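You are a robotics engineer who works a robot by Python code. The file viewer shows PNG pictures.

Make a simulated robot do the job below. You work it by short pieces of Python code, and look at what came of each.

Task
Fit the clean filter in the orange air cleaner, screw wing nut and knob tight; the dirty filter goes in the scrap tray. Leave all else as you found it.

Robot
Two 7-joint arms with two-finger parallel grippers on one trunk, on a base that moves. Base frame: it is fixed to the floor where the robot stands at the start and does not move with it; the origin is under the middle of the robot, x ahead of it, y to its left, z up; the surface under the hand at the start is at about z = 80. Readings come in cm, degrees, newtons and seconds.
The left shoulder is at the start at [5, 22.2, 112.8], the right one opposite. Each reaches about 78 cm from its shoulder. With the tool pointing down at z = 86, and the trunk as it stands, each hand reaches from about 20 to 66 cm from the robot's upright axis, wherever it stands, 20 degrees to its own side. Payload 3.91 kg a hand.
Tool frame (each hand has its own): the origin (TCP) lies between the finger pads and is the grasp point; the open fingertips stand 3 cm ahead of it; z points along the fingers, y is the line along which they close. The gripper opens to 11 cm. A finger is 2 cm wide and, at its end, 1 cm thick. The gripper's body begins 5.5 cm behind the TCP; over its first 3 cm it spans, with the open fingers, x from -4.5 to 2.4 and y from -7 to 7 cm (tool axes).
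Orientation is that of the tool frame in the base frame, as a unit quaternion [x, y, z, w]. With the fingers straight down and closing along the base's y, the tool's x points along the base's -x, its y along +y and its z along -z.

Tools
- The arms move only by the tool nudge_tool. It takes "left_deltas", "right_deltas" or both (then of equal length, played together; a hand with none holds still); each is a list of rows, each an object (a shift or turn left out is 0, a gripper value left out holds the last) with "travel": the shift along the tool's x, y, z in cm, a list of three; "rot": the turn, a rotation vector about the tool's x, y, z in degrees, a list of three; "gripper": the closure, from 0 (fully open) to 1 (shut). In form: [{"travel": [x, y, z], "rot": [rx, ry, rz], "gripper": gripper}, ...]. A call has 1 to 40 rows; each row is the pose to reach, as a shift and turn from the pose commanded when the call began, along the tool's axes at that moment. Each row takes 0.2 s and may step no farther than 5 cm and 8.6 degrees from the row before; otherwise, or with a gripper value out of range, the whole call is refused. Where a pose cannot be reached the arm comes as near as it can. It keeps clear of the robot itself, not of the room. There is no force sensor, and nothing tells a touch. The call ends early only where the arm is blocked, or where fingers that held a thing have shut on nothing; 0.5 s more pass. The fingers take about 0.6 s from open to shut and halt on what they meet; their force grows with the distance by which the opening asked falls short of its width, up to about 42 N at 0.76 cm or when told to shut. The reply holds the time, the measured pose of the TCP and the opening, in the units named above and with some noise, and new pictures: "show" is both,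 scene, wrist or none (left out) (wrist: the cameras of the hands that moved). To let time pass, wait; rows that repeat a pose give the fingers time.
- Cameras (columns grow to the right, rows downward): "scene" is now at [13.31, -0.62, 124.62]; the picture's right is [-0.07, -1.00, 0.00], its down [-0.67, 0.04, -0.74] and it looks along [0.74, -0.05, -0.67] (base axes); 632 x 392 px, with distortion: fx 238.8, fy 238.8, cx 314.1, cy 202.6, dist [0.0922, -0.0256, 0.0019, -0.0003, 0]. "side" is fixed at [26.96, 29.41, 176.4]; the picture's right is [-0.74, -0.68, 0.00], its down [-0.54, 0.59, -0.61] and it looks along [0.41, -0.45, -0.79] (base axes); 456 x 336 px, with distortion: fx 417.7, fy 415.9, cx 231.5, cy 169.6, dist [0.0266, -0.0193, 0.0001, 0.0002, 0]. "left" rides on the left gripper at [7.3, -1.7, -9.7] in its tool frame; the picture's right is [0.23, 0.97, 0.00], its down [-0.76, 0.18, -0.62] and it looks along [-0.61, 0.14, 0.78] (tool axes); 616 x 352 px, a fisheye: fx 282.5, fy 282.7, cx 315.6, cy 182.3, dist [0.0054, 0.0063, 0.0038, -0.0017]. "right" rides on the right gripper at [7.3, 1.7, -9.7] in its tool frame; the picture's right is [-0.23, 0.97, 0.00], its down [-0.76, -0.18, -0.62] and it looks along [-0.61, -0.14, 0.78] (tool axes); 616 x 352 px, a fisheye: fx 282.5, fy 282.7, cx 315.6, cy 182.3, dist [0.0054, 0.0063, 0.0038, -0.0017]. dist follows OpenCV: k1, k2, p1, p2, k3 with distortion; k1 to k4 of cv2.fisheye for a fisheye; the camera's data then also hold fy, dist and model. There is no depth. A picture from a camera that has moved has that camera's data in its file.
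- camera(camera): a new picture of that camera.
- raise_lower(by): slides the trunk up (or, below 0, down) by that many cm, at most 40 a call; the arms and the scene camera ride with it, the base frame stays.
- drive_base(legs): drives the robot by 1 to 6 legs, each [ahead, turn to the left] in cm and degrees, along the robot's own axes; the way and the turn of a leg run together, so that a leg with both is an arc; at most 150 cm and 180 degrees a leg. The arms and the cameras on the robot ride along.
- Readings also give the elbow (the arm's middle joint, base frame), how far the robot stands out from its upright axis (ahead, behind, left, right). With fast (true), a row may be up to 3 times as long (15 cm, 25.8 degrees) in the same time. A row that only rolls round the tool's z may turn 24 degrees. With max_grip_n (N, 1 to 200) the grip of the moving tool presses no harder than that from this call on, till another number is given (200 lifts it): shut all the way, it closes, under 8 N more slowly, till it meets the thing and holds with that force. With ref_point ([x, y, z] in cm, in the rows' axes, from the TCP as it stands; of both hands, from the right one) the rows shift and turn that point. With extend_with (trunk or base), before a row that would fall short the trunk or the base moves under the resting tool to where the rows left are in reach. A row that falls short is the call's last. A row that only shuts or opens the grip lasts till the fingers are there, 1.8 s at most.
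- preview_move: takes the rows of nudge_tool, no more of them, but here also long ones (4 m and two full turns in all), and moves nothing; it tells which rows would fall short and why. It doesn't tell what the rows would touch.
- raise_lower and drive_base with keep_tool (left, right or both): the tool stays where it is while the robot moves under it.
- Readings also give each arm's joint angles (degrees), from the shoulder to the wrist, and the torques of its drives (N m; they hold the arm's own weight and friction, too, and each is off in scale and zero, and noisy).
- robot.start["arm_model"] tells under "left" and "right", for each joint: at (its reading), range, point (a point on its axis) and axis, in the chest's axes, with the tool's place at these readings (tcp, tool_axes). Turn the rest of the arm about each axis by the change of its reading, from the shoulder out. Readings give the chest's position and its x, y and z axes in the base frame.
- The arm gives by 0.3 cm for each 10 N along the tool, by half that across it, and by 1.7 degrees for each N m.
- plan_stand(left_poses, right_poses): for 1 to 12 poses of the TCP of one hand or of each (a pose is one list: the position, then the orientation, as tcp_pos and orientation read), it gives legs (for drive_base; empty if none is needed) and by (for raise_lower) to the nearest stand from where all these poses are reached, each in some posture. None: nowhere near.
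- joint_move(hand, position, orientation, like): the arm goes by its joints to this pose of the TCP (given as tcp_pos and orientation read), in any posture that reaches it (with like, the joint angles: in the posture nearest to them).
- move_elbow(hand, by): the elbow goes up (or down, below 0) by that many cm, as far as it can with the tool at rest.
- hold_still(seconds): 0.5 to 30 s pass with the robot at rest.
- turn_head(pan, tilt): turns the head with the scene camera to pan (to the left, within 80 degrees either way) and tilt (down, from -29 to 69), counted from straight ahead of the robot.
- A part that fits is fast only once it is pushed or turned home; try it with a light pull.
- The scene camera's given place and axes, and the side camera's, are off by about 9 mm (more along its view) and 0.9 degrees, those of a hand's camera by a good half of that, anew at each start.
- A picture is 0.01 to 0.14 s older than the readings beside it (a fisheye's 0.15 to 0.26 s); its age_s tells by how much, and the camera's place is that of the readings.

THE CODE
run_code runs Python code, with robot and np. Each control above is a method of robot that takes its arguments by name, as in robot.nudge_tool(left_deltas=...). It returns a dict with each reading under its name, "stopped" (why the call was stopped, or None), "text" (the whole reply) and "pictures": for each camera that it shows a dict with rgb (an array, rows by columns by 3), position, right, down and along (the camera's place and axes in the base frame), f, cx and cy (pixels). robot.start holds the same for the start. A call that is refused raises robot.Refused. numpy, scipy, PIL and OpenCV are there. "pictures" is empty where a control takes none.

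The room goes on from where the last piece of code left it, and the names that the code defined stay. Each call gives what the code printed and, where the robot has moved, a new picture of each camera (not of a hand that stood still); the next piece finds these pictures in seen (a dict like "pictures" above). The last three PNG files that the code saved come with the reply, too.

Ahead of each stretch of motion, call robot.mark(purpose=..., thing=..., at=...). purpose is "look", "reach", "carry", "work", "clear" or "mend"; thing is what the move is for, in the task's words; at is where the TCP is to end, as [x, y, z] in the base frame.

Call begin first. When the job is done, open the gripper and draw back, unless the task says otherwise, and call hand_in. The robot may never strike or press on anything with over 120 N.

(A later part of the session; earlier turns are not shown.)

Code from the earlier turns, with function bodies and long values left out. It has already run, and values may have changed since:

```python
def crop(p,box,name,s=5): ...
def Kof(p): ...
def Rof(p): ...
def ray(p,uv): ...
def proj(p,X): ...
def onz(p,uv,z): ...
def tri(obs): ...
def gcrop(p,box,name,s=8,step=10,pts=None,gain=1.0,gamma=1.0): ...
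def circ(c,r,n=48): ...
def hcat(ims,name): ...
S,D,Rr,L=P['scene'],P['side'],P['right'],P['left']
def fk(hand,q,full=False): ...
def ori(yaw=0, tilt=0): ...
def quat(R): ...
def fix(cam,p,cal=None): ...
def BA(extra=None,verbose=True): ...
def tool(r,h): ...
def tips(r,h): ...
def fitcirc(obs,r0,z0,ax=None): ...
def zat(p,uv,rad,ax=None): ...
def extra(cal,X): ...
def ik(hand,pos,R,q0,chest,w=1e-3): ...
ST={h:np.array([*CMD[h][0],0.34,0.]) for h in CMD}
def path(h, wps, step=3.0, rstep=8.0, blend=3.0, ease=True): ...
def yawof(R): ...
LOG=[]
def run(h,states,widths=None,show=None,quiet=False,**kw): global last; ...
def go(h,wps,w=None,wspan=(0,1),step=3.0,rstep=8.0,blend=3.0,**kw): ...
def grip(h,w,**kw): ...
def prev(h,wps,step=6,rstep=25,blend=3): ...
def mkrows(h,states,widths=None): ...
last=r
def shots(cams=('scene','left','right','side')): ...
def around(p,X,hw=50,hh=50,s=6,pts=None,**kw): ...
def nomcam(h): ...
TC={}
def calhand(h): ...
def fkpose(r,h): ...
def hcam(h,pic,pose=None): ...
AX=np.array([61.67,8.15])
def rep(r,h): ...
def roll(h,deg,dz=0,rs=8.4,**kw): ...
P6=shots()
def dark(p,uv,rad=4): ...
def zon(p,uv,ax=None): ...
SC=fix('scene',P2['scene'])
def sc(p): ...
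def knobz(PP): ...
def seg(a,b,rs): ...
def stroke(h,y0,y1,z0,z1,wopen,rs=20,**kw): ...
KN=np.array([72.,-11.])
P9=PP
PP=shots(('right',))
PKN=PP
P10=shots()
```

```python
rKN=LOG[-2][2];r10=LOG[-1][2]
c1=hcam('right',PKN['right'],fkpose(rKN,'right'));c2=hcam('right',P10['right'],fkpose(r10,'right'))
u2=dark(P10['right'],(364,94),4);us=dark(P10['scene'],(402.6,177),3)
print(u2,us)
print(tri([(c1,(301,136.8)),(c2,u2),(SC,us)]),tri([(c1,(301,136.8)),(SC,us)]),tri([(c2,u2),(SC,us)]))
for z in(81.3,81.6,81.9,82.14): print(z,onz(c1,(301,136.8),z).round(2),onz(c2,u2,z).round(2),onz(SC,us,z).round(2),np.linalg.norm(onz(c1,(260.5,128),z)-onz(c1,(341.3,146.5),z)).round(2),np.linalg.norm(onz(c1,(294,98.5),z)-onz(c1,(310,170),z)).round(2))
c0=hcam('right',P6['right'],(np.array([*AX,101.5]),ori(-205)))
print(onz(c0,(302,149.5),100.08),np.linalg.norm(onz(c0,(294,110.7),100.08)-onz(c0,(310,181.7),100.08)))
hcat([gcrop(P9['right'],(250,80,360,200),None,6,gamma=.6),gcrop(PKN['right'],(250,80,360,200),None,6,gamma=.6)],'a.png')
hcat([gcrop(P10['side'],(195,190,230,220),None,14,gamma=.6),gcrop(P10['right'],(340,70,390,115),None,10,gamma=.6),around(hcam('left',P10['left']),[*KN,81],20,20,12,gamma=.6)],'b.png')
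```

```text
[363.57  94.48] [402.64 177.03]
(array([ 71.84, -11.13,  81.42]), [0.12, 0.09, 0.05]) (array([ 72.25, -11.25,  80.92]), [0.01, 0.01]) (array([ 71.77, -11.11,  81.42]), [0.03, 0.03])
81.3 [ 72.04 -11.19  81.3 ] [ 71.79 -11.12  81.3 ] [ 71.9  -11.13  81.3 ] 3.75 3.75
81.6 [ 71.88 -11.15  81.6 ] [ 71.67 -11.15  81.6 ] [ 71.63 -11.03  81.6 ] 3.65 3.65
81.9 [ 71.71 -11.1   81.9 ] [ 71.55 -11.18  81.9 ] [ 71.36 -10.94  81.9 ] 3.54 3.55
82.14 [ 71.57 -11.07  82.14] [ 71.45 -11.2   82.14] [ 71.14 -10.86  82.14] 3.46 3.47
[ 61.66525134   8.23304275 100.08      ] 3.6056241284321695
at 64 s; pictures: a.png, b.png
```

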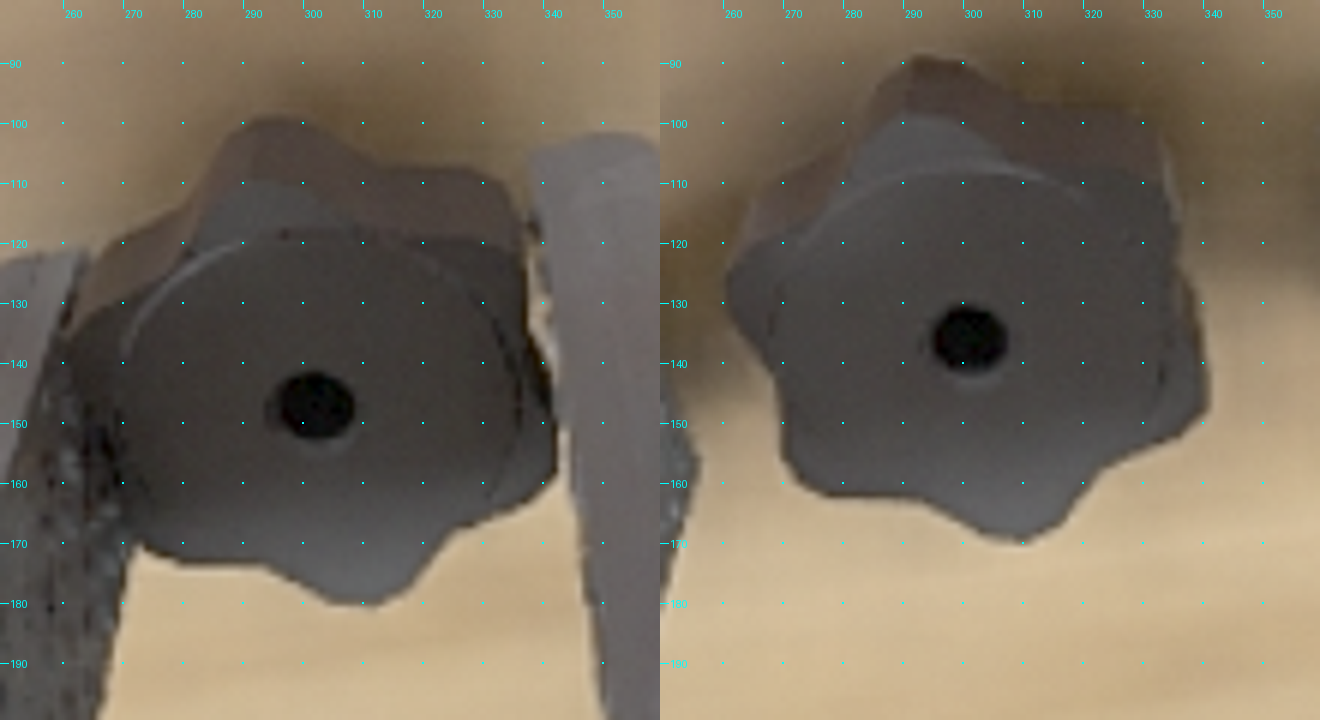

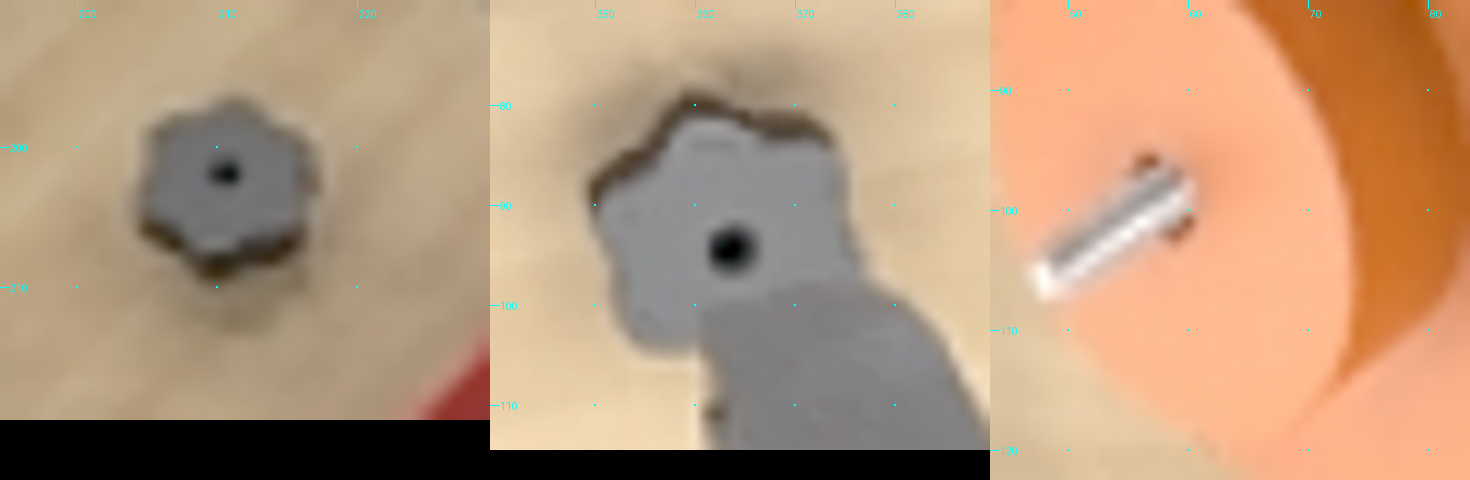

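```python
KNpos=np.array([71.82,-11.15,81.65])
print('neck top',zon(SC,(306.7,138.2)))
robot.mark(purpose='reach',thing='orange cover',at=[*AX,96.4])
r=go('left',[[*AX,107.5,-35,0],[*AX,96.4,-35,0]],step=3,blend=3)
P11=shots();r11=r
cl=hcam('left',P11['left'],fkpose(r,'left'))
pts=np.vstack([circ([*AX,98.15],2.1),[[*AX,99.5],[*AX,98.15]],circ([*AX,96.55],3.99),tips(r,'left')])
gcrop(cl,(190,90,440,300),'a.png',5,20,pts=pts)
```

```text
neck top [61.67  8.15 98.13]
t=66.9 left cmd [ 61.67   8.15  96.4  -35.     0.  ] fkerr [0.09 0.04 0.  ] [-0.2  0.2  0.1] rd [0.   0.12 0.09] w 11.0 q [104.8, 30.4, -101.7, 110.7, 100.8, -81.6, 43.0] tq [15.42, -0.75, 7.08, -0.48, -0.21, -0.14, -0.18] cz 112.79
at 67 s; pictures: scene, left, side, a.png
```

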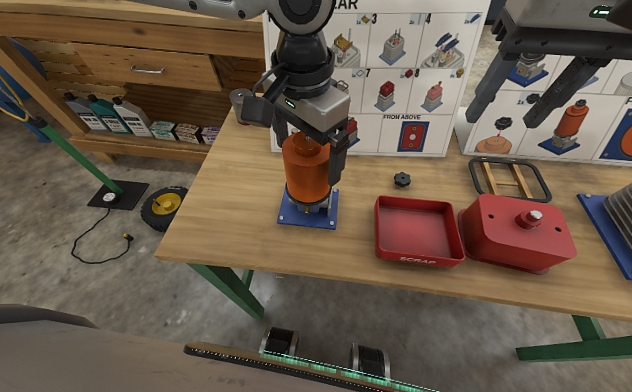

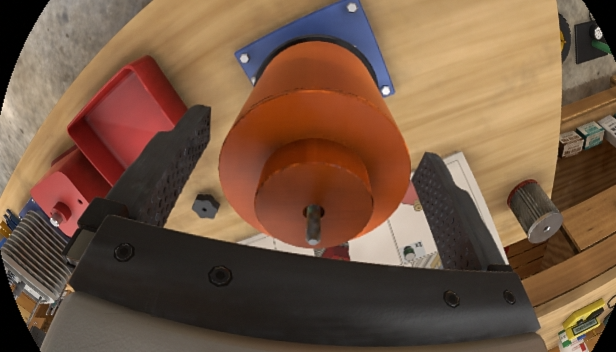

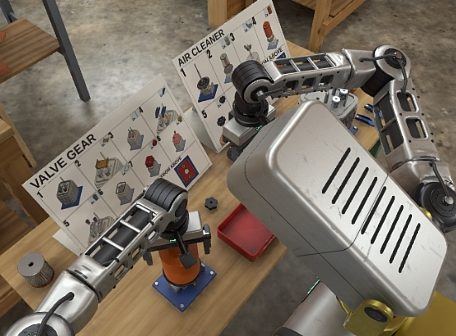

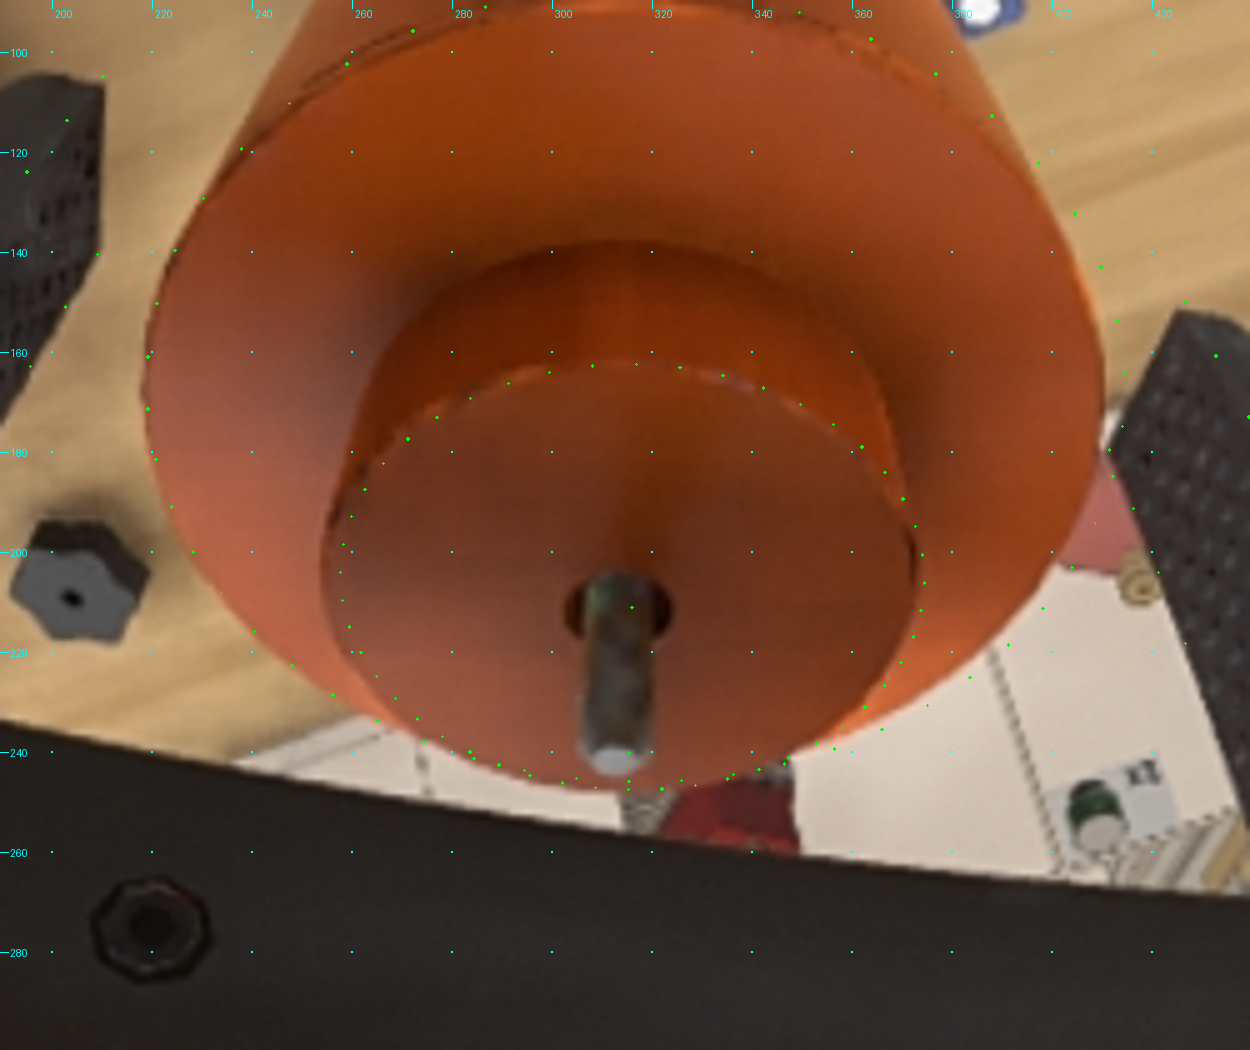

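```python
ht=onz(TC['left'],(313.3,211.5),96.4-98.15);print('hole in tool',ht)
d=ori(-35)@np.array([ht[0],ht[1],0]);print(d)
AXL=AX+d[:2];print(AXL)
r=run('left',[[*AXL,96.4,-35,0]]*2,[9.0,0],max_grip_n=30)
P12=shots(('left','scene'));r12=r
gcrop(P12['left'],(190,90,440,300),'a.png',5,20,gamma=.7)
```

```text
hole in tool [ 0.01086878 -0.1775681  -1.75      ]
[-0.11075206 -0.1392212   0.        ]
[61.55924794  8.0107788 ]
t=68.1 left cmd [ 61.56   8.01  96.4  -35.     0.  ] fkerr [ 0.09  0.04 -0.09] [-0.2  0.1  0.1] rd [ 0.03  0.14 -0.1 ] w 7.93 q [104.7, 30.2, -101.7, 110.9, 100.6, -81.5, 43.4] tq [15.28, -1.45, 6.8, -0.68, -0.27, -0.15, -0.1] cz 112.79
at 68 s; pictures: scene, left, side, a.png
```

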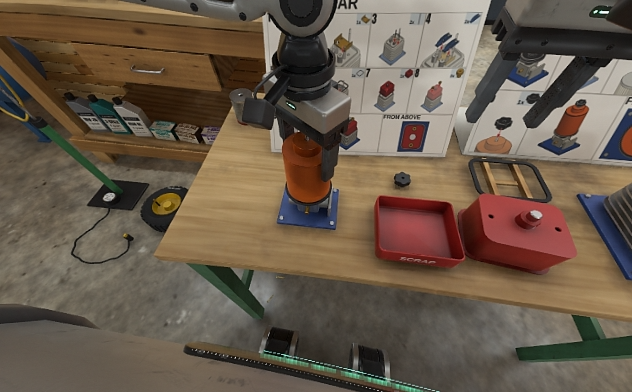

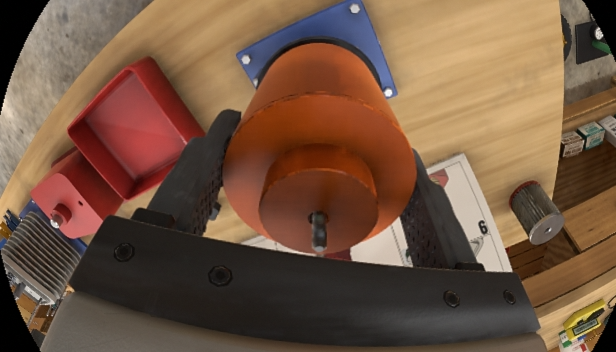

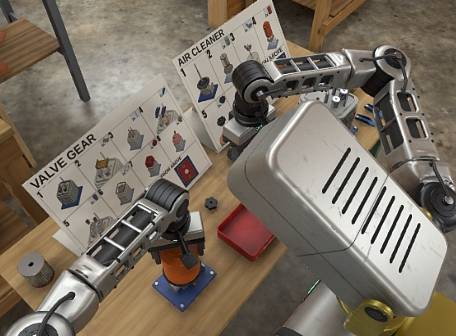

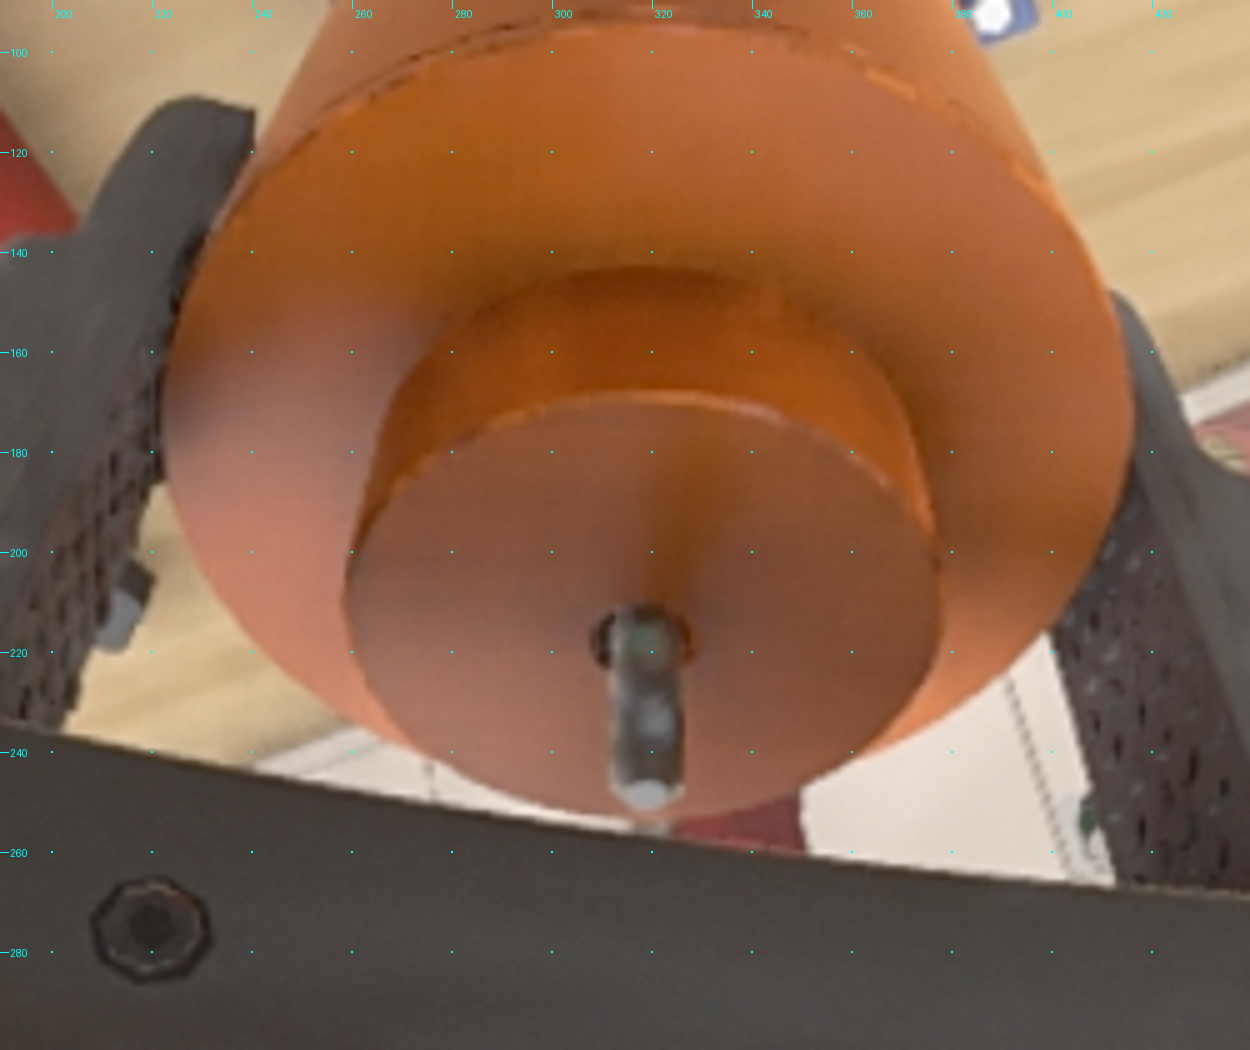

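```python
CV=np.array([57.,25.])
robot.mark(purpose='carry',thing='orange cover: set aside on the table',at=[*CV,89.6])
zs=[96.9,97.9,99.2,101,103,105,107,109,110.8,111.8]
r=run('left',[[*AXL,z,-35,0] for z in zs])
P13=shots();r13=r
hcat([gcrop(sc(P13['scene']),(260,20,360,230),None,5,gamma=.8),gcrop(P13['left'],(210,40,430,280),None,4,20,gamma=.7)],'a.png')
```

```text
t=70.5 left cmd [ 61.56   8.01 111.8  -35.     0.  ] fkerr [ 0.19  0.01 -0.03] [-0.2  0.   0.1] rd [0.18 0.23 0.08] w 7.93 q [118.1, 28.3, -89.8, 100.0, 117.0, -98.5, 38.6] tq [15.78, -1.41, 6.79, -1.7, -0.13, -0.15, -0.1] cz 112.83
at 71 s; pictures: scene, left, side, a.png
```

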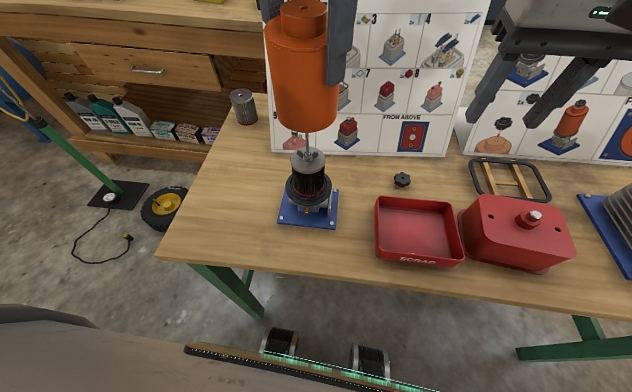

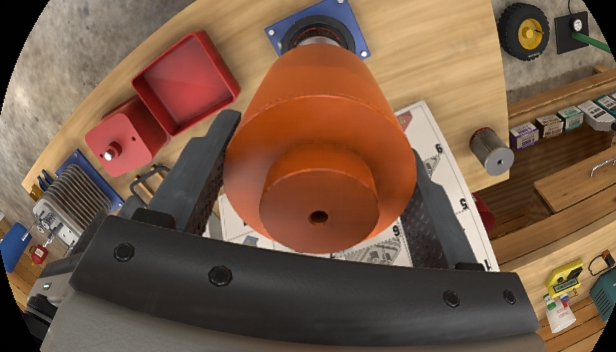

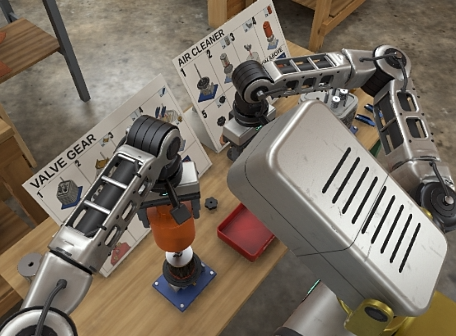

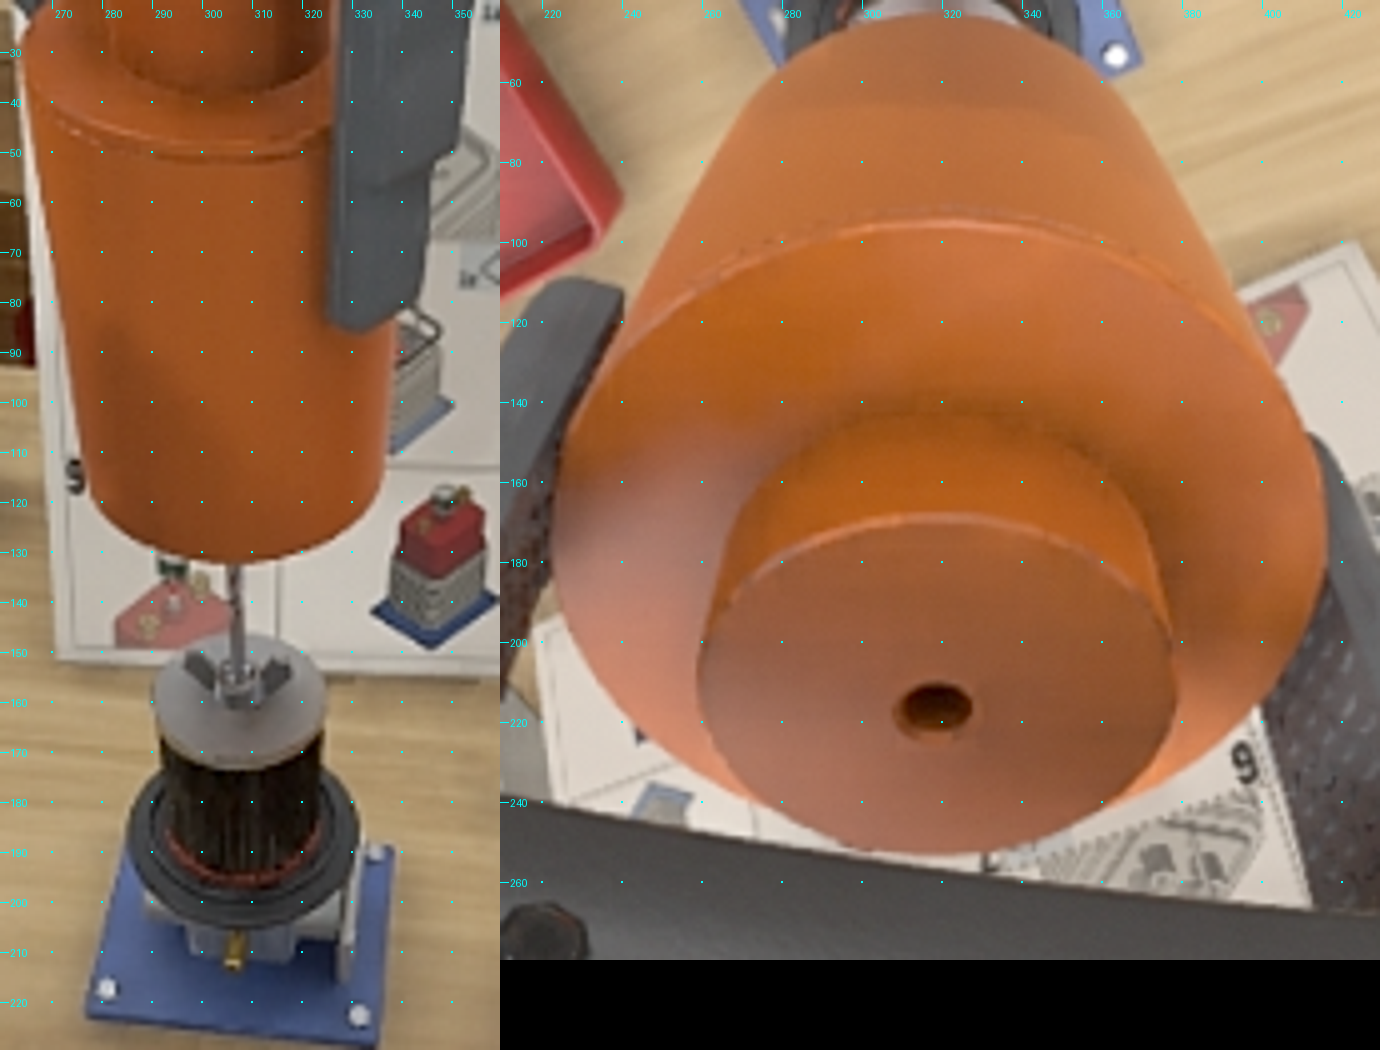

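```python
zb=zat(SC,(306.3,132.0),3.97);print(zb)
off=111.8-zb[2];print('TCP above rim',off)
assert zb[2]>100.7
r=go('left',[[59.3,16.5,111.8,-35,0],[*CV,109,-35,0],[*CV,80+off+0.6,-35,0]],step=3,blend=4)
PP=shots()
hcat([gcrop(sc(PP['scene']),(160,110,350,260),None,7,gamma=.8,pts=circ([*CV,80.6],3.97))],'a.png')
```

```text
[ 57.79   7.31 102.58]
TCP above rim 9.219999999999999
t=73.7 left cmd [ 57.    25.    89.82 -35.     0.  ] fkerr [ 0.04 -0.01  0.  ] [0.  0.  0.2] rd [ 0.02  0.1  -0.05] w 7.93 q [96.3, 66.5, -105.8, 127.9, 85.8, -80.6, 26.3] tq [11.01, -1.9, 6.54, 0.19, -0.13, -0.1, -0.15] cz 112.62
at 74 s; pictures: scene, left, side, a.png
```

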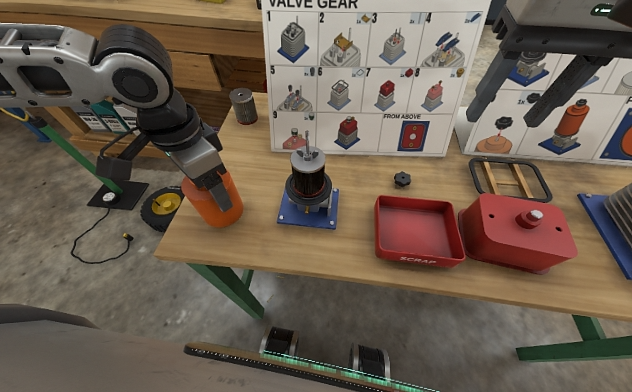

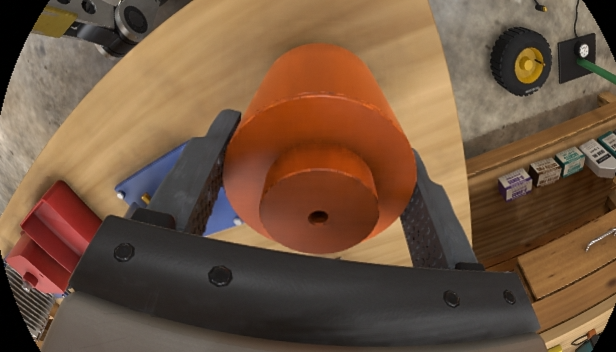

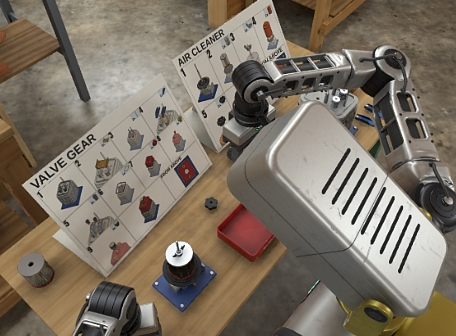

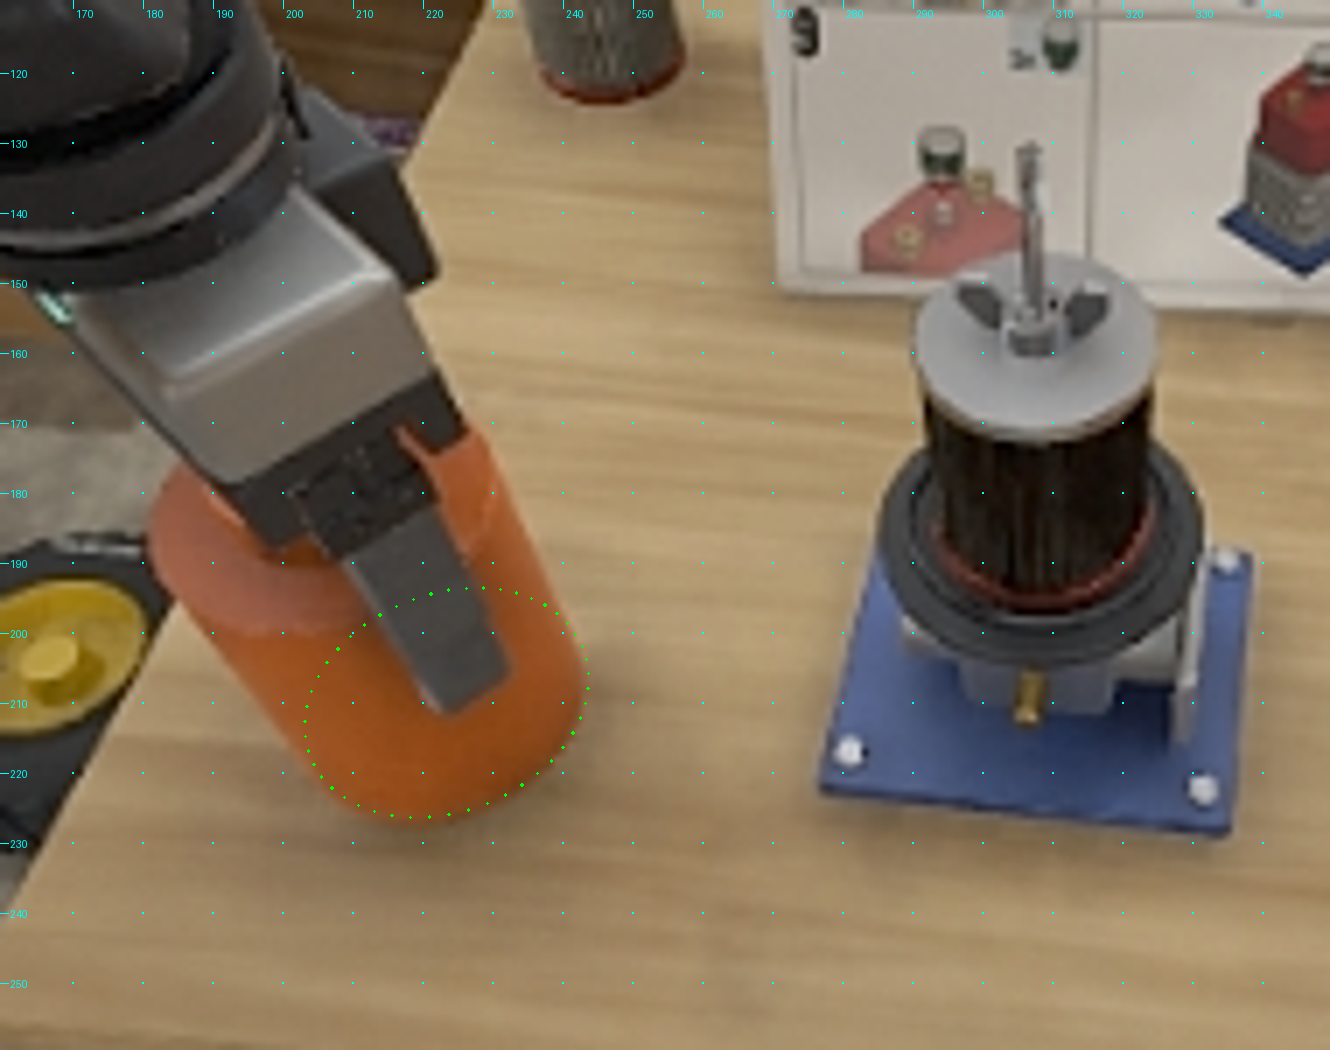

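```python
def Fz(r,h,r0):
    # rough force on the tool from the change of the drive torques (N, base axes)
    q=np.array(r[h+'_joint angles']);J=np.array([(fk(h,q+np.eye(7)[i]*.01)[0]-fk(h,q)[0])/np.radians(.01)/100 for i in range(7)])
    dt=np.array(r[h+'_joint torques'])-np.array(r0[h+'_joint torques']);w=1/np.array([.6,.5,.4,.4,.1,.1,.1])
    return (-np.linalg.lstsq(J*w[:,None],dt*w,rcond=None)[0]).round(1)
r0_=last
r=go('left',[[*CV,89.05,-35,0]],step=0.35);print(Fz(r,'left',r0_))
```

```text
t=74.7 left cmd [ 57.    25.    89.05 -35.     0.  ] fkerr [ 0.15 -0.13  0.07] [0.1 0.1 0.1] rd [ 0.01 -0.17  0.05] w 7.93 q [95.3, 65.9, -106.2, 127.4, 84.8, -79.8, 26.4] tq [11.44, -2.0, 6.32, 0.51, -0.26, -0.11, -0.07] cz 112.61 
[-0.4 -0.2  0.1]
at 75 s; pictures: scene, left, side
```

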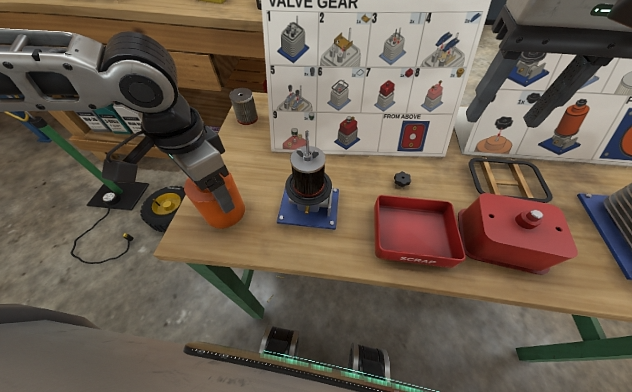

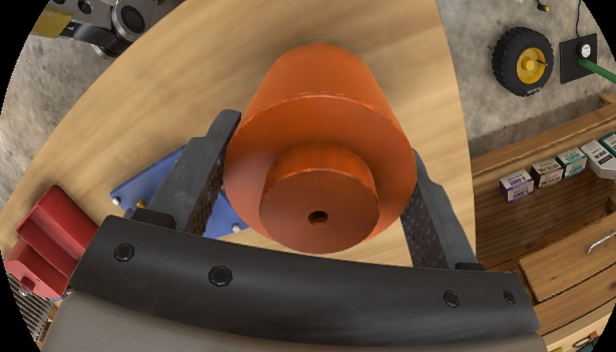

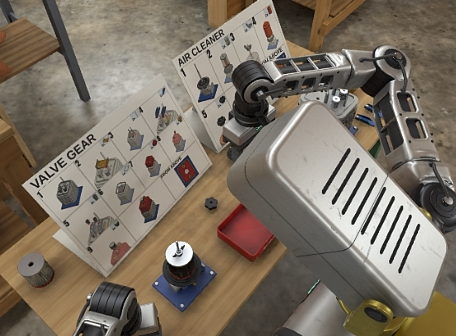

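```python
r=go('left',[[*CV,88.72,-35,0]],step=0.35);print(Fz(r,'left',r0_))
if fkpose(r,'left')[0][2]-ST['left'][2]<0.2:
    r=go('left',[[*CV,88.45,-35,0]],step=0.35);print(Fz(r,'left',r0_))
PP=shots(('left','scene'));print(dark(PP['left'],(318,216),10),dark(P13['left'],(318,216),10))
```

```text
t=75.2 left cmd [ 57.    25.    88.72 -35.     0.  ] fkerr [0.15 0.02 0.2 ] [0.  0.1 0.1] rd [0.11 0.03 0.18] w 7.93 q [95.0, 66.2, -106.3, 127.3, 84.5, -79.5, 26.1] tq [9.76, -1.31, 5.89, 0.31, -0.08, -0.07, -0.15] cz 112.62 
[0.2 0.1 3. ]
[318.25 215.01] [318.73 215.61]
at 75 s; pictures: scene, side
```

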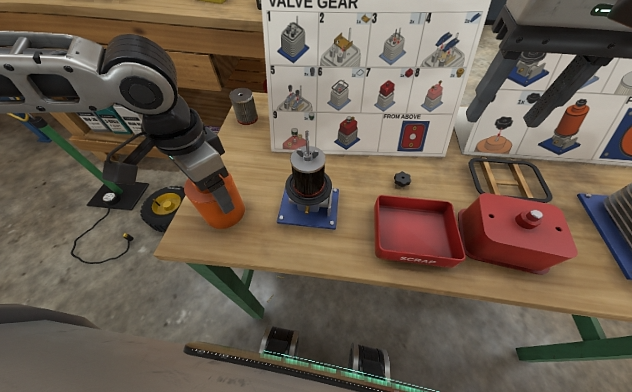

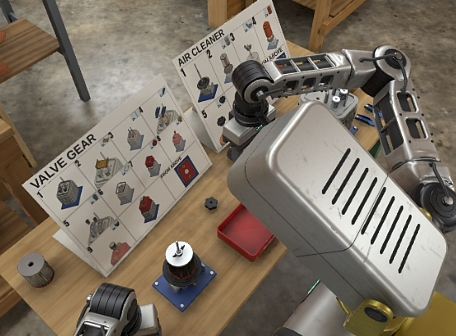

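```python
robot.mark(purpose='clear',thing='orange cover',at=[58,30,104])
r=run('left',[ST['left']]*2,[8.4,11])
PCV=shots(('left','scene'));rCV=r;print(dark(PCV['left'],(318,216),10))
r=go('left',[[*CV,98,-35,0],[58,30,104,-10,0]],step=3,blend=3)
P14=shots();r14=r
cl=hcam('left',P14['left'],fkpose(r,'left'));cr=hcam('right',P14['right'],fkpose(r,'right'));SD=fix('side',D);cd=dict(SD,rgb=P14['side']['rgb'])
hcat([around(cl,[*AX,95],36,36,10,gamma=.7),around(sc(P14['scene']),[*AX,95],25,28,13,gamma=.7)],'a.png')
hcat([around(cd,[*AX,95],20,20,16),around(cr,[*AX,95],36,36,9,gamma=.7)],'b.png')
```

```text
t=75.9 left cmd [ 57.    25.    88.72 -35.     0.  ] fkerr [0.14 0.03 0.05] [-0.1  0.2  0.2] rd [0.1  0.18 0.07] w 11.0 q [94.8, 66.2, -106.4, 127.2, 84.4, -79.3, 26.1] tq [11.23, -2.29, 6.33, 0.7, -0.15, -0.14, -0.1] cz 112.61 
[319.21 217.95]
t=77.9 left cmd [ 58.  30. 104. -10.   0.] fkerr [ 0.39 -0.17 -0.  ] [-0.2  0.  -0.3] rd [ 0.36 -0.03  0.07] w 11.0 q [114.2, 71.4, -96.3, 119.7, 105.2, -100.5, 38.7] tq [11.15, -5.12, 6.61, -0.87, -0.12, -0.21, -0.14] cz 112.91
at 78 s; pictures: scene, left, side, a.png, b.png
```

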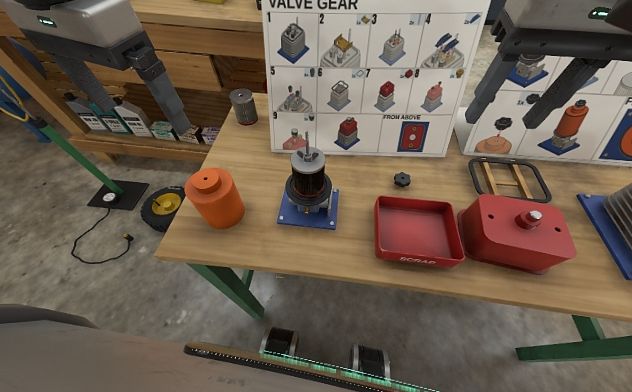

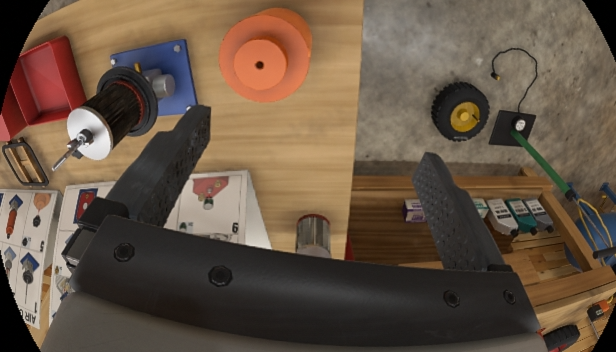

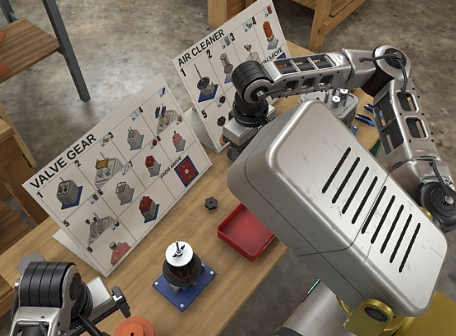

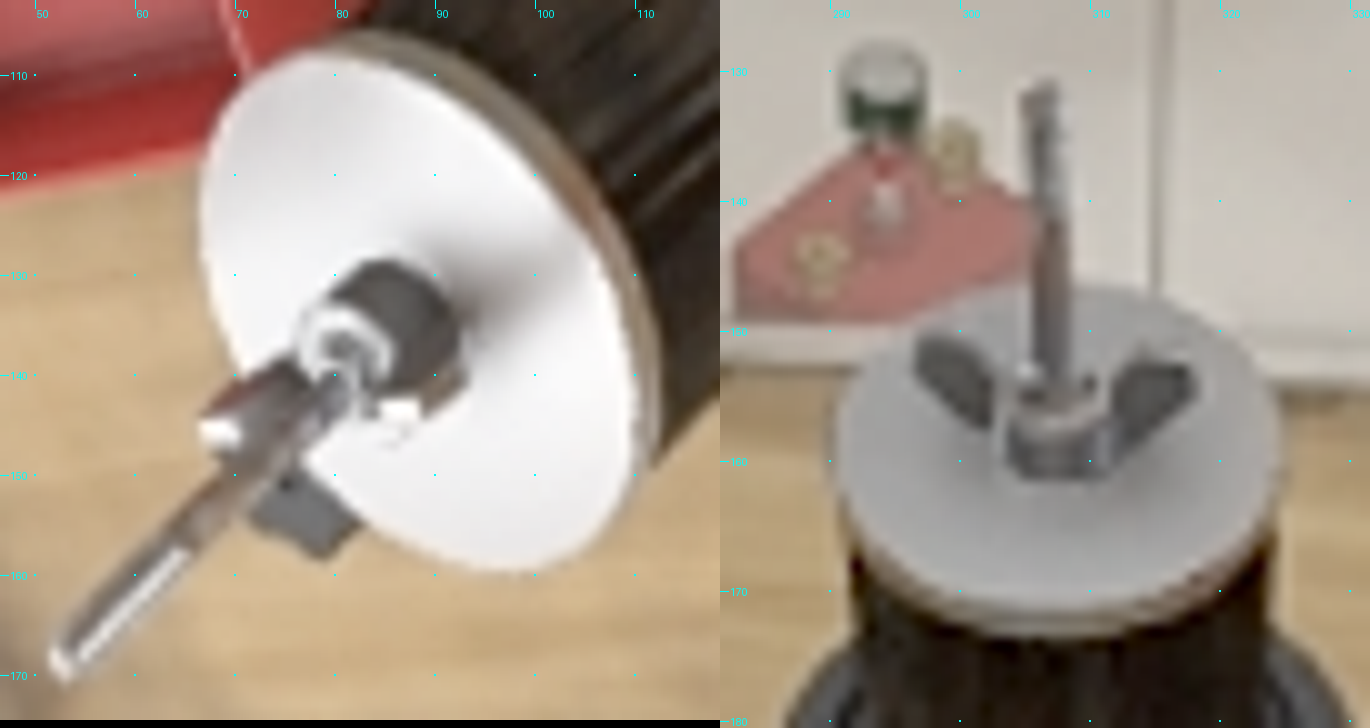

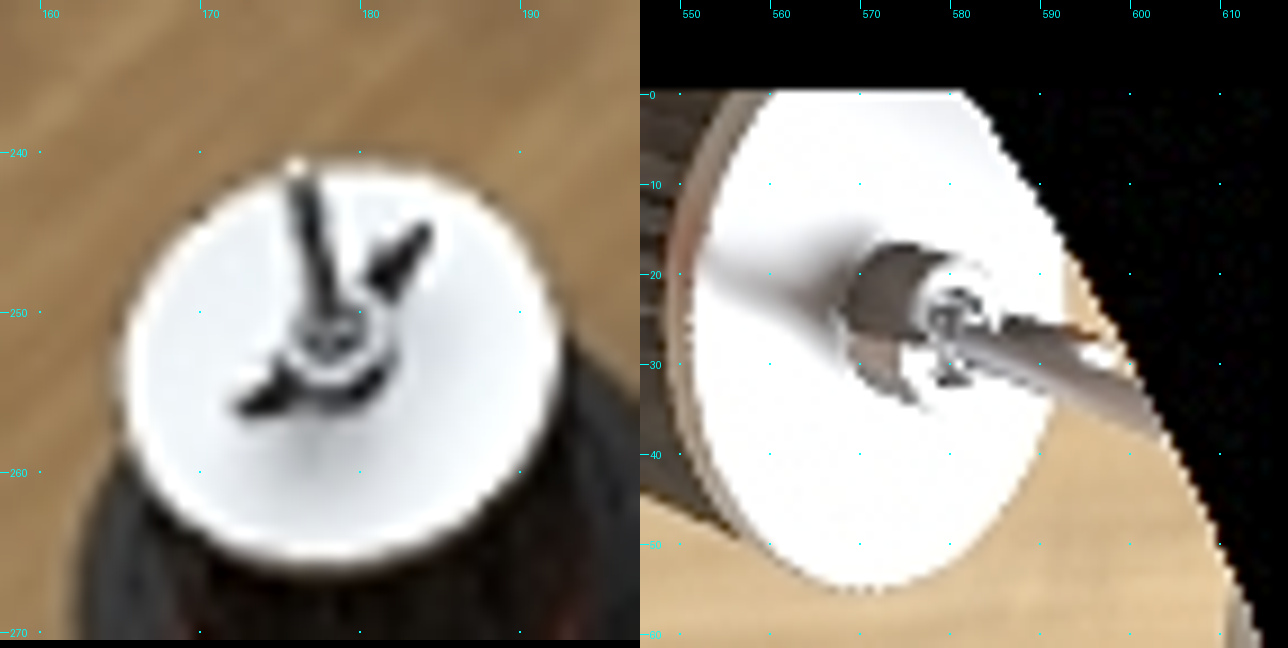

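```python
print('filter top',fitcirc([(SC,(290.4,158)),(SC,(324.8,158.5)),(SC,(307.5,171.3)),(SC,(307.5,146.3))],3,94),fitcirc([(cl,(80,108)),(cl,(66.3,124)),(cl,(110,145)),(cl,(97,159.7))],3,94),fitcirc([(cr,(552,30)),(cr,(571,55)),(cr,(592.5,22))],3,94))
print('boss top',zon(SC,(307.2,154.7)),zon(cl,(81,138)),zon(cr,(580.5,24.5)),zon(cd,(178.1,251.3)))
print('stud top',zon(SC,(306.5,131.5)),zon(cl,(52.7,169)),zon(cd,(176,241)))
print('left wing tip',tri([(SC,(297.5,151)),(cd,(172.3,256.2)),(cl,(77.5,147))]),tri([(SC,(297.5,151)),(cd,(172.3,256.2)),(cr,(597,28.3))]))
print('right wing tip',tri([(SC,(317.3,153)),(cd,(184.3,244.7)),(cl,(68,145.5))]))
a,b=onz(cd,(172.3,256.2),95.5),onz(cd,(184.3,244.7),95.5);print(a,b,np.degrees(np.arctan2(*(a-b)[1::-1])))
a,b=onz(SC,(297,151.5),95.5),onz(SC,(317.8,153.5),95.5);print(a,b,np.degrees(np.arctan2(*(a-b)[1::-1])))
```

```text
filter top (array([ 2.83, 93.9 ]), array([-0.04,  0.06, -0.01, -0.01])) (array([ 2.86, 94.32]), array([ 0.04,  0.05, -0.03, -0.06])) (array([ 2.93, 93.92]), array([-0.05,  0.11, -0.07]))
boss top [61.67  8.15 94.73] [61.45  8.04 95.15] [61.58  8.17 94.82] [61.67  8.15 94.92]
stud top [61.67  8.15 99.37] [61.67  8.15 99.69] [61.67  8.15 99.58]
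left wing tip (array([60.98,  9.67, 96.62]), [0.53, 0.47, 0.57]) (array([61.59,  9.8 , 95.4 ]), [0.11, 0.07, 0.12])
right wing tip (array([61.65,  6.44, 95.64]), [0.15, 0.1, 0.24])
[61.48064282  9.87178221 95.5       ] [61.59675512  6.39165173 95.5       ] 91.91092770570316
[61.29880664  9.71185613 95.5       ] [61.48270585  6.38252312 95.5       ] 93.16157980488441
at 78 s; pictures: none, as the robot has not moved
```

```python
prev('right',[[*AX,105.5,-255,0],[*AX,97.3,-267.5,0],[*AX,97.3,92.5,0]])
prev('right',[[*AX,105.5,-255,0],[*AX,97.3,-267.5,0],[*AX,97.3,75,0],[*AX,97.3,-285,0],[*AX,97.3,75,0]])
robot.mark(purpose='reach',thing='wing nut',at=[*AX,97.2])
r=go('right',[[*AX,105.5,-262,0],[*AX,99.3,-267.5,0]],w=3.2,rstep=8.4,blend=2)
P15=shots();r15=r
cr=hcam('right',P15['right'],fkpose(r,'right'))
pts=np.vstack([circ([*AX,94.0],2.85),[[*AX,99.5],[*AX,94.85]]])
gcrop(cr,(240,60,380,220),'a.png',7,10,pts=pts,gamma=.8)
```

```text
26 right hand would fall short: row 26 (row 26: joint 7 at its end (1 is at the shoulder); short by 0.0 cm and 13.0 degrees; another posture of the arm reaches the last pose; with extend_with the robot looks for a place from which the rows are in reach)
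39 every row is in reach
t=85.3 right cmd [  61.67    8.15   99.3  -267.5     0.  ] fkerr [-0.01 -0.03 -0.11] [-0.3  0.2  0.2] rd [-0.11 -0.04  0.05] w 3.37 q [127.3, -7.4, -121.5, 86.3, -45.2, 64.1, 159.4] tq [12.54, 4.0, 4.68, -3.08, -0.15, -0.02, 0.07] cz 112.89
at 85 s; pictures: scene, right, side, a.png
```

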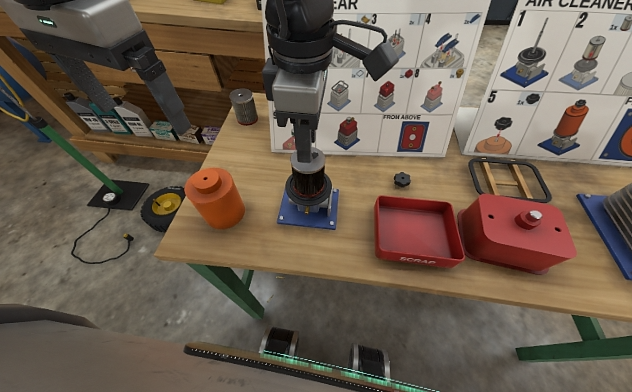

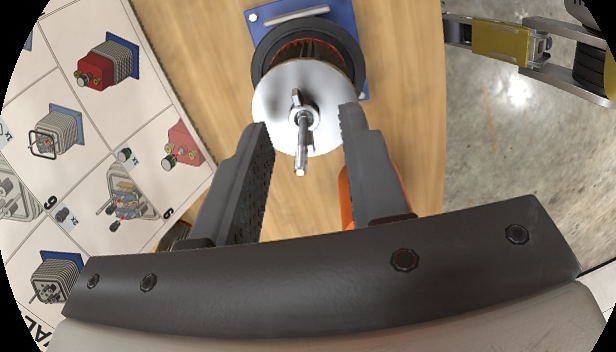

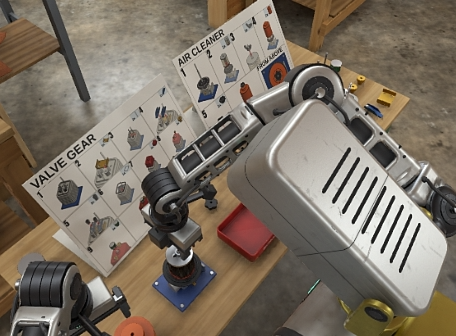

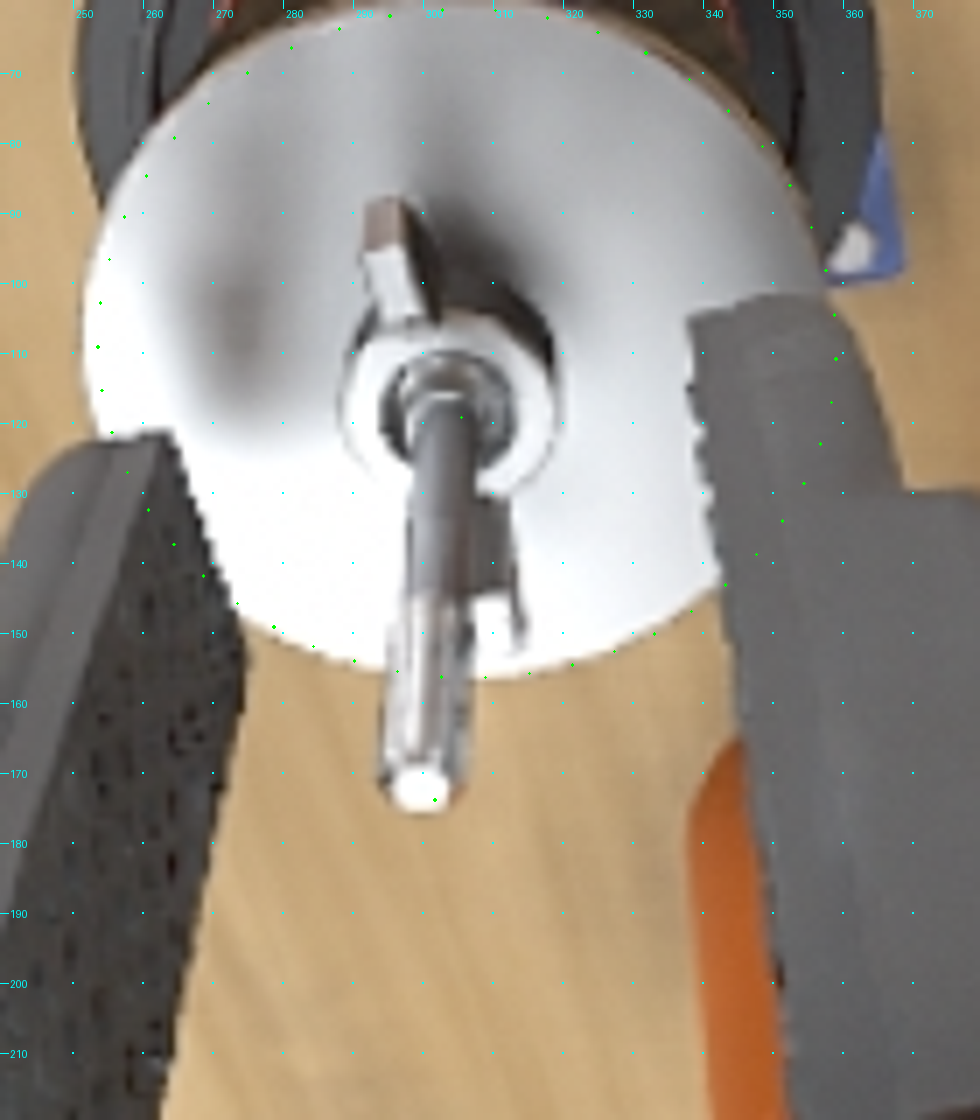

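```python
T=TC['right']
print(onz(T,(299.6,172.2),-0.25),onz(T,(303.5,118.5),4.4),zon(T,(299.6,172.2),np.zeros(2)),zon(T,(303.5,118.5),np.zeros(2)))
a,b=onz(T,(294.7,95),3.7),onz(T,(310.5,148),3.7);print(a,b,np.degrees(np.arctan2(*(a-b)[1::-1])))
print('boss dia',np.linalg.norm(onz(T,(288.5,119),4.4)-onz(T,(319,117),4.4)),'bore',np.linalg.norm(onz(T,(294,119),4.4)-onz(T,(313,117),4.4)),'stud',np.linalg.norm(onz(T,(294,168),0)-onz(T,(306.3,169),0)))
print('knob in hand (centred by the jaws)',onz(T,(302,149.5),1.42))
print(fitcirc([(T,(251.4,108)),(T,(305,156.5)),(T,(262,79)),(T,(357.5,100)),(T,(330,66.5))],2.85,5.2,np.array([0.03,-0.08])))
```

```text
[ 0.01594227 -0.07902902 -0.25      ] [-0.02594509 -0.12592719  4.4       ] [ 0.03 -0.08 -0.26] [ 0.04 -0.11  4.27]
[ 1.59000157 -0.12088796  3.7       ] [-1.42727608 -0.07217621  3.7       ] -0.9249182557438036
boss dia 1.570411370158606 bore 0.9826970382902802 stud 0.4720954853143845
knob in hand (centred by the jaws) [-0.03939913 -0.07325542  1.42      ]
(array([2.86, 5.04]), array([ 0.01, -0.01,  0.01,  0.01, -0.02]))
at 85 s; pictures: none, as the robot has not moved
```

```python
ZW=97.38
go('right',[[*AX,ZW,-266.8,0]],step=1.0,w=2.6)
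r=grip('right',0)
P16=shots()
robot.mark(purpose='work',thing='wing nut: unscrew',at=[*AX,ZW])
if 1.2<r['right_grip_width']<1.9: r=roll('right',26.8,rs=5)
P17=shots()
hcat([gcrop(P16['right'],(255,80,355,230),None,6,gamma=.8),gcrop(P17['right'],(255,80,355,230),None,6,gamma=.8)],'a.png')
hcat([gcrop(P16['left'],(45,100,120,175),None,8,gamma=.8),gcrop(P17['left'],(45,100,120,175),None,8,gamma=.8)],'b.png')
```

```text
t=86.7 right cmd [  61.67    8.15   97.38 -266.8     0.  ] fkerr [0.02 0.01 0.04] [-0.2 -0.1  0.1] rd [0.01 0.12 0.23] w 2.51 q [125.8, -8.1, -122.8, 87.0, -46.6, 61.6, 159.7] tq [12.11, 3.45, 5.02, -3.26, -0.24, -0.03, 0.18] cz 112.89 
t=87.9 right cmd [  61.67    8.15   97.38 -266.8     0.  ] fkerr [-0.02  0.04  0.01] [-0.2 -0.1  0.2] rd [0.01 0.16 0.26] w 1.39 q [125.8, -8.2, -122.8, 87.0, -46.6, 61.6, 159.7] tq [10.72, 3.13, 4.45, -1.65, 0.08, 0.27, 0.18] cz 112.89 
t=89.7 right cmd [  61.67    8.15   97.38 -240.      0.  ] fkerr [-0.01  0.01  0.05] [-0.  -0.  -0.1] rd [-0.04  0.09  0.25] w 1.4 q [122.4, -6.0, -118.9, 87.1, -52.1, 64.6, 136.1] tq [11.29, 3.16, 5.64, -2.32, -0.06, -0.24, 0.04] cz 112.89
at 90 s; pictures: scene, right, side, a.png, b.png
```

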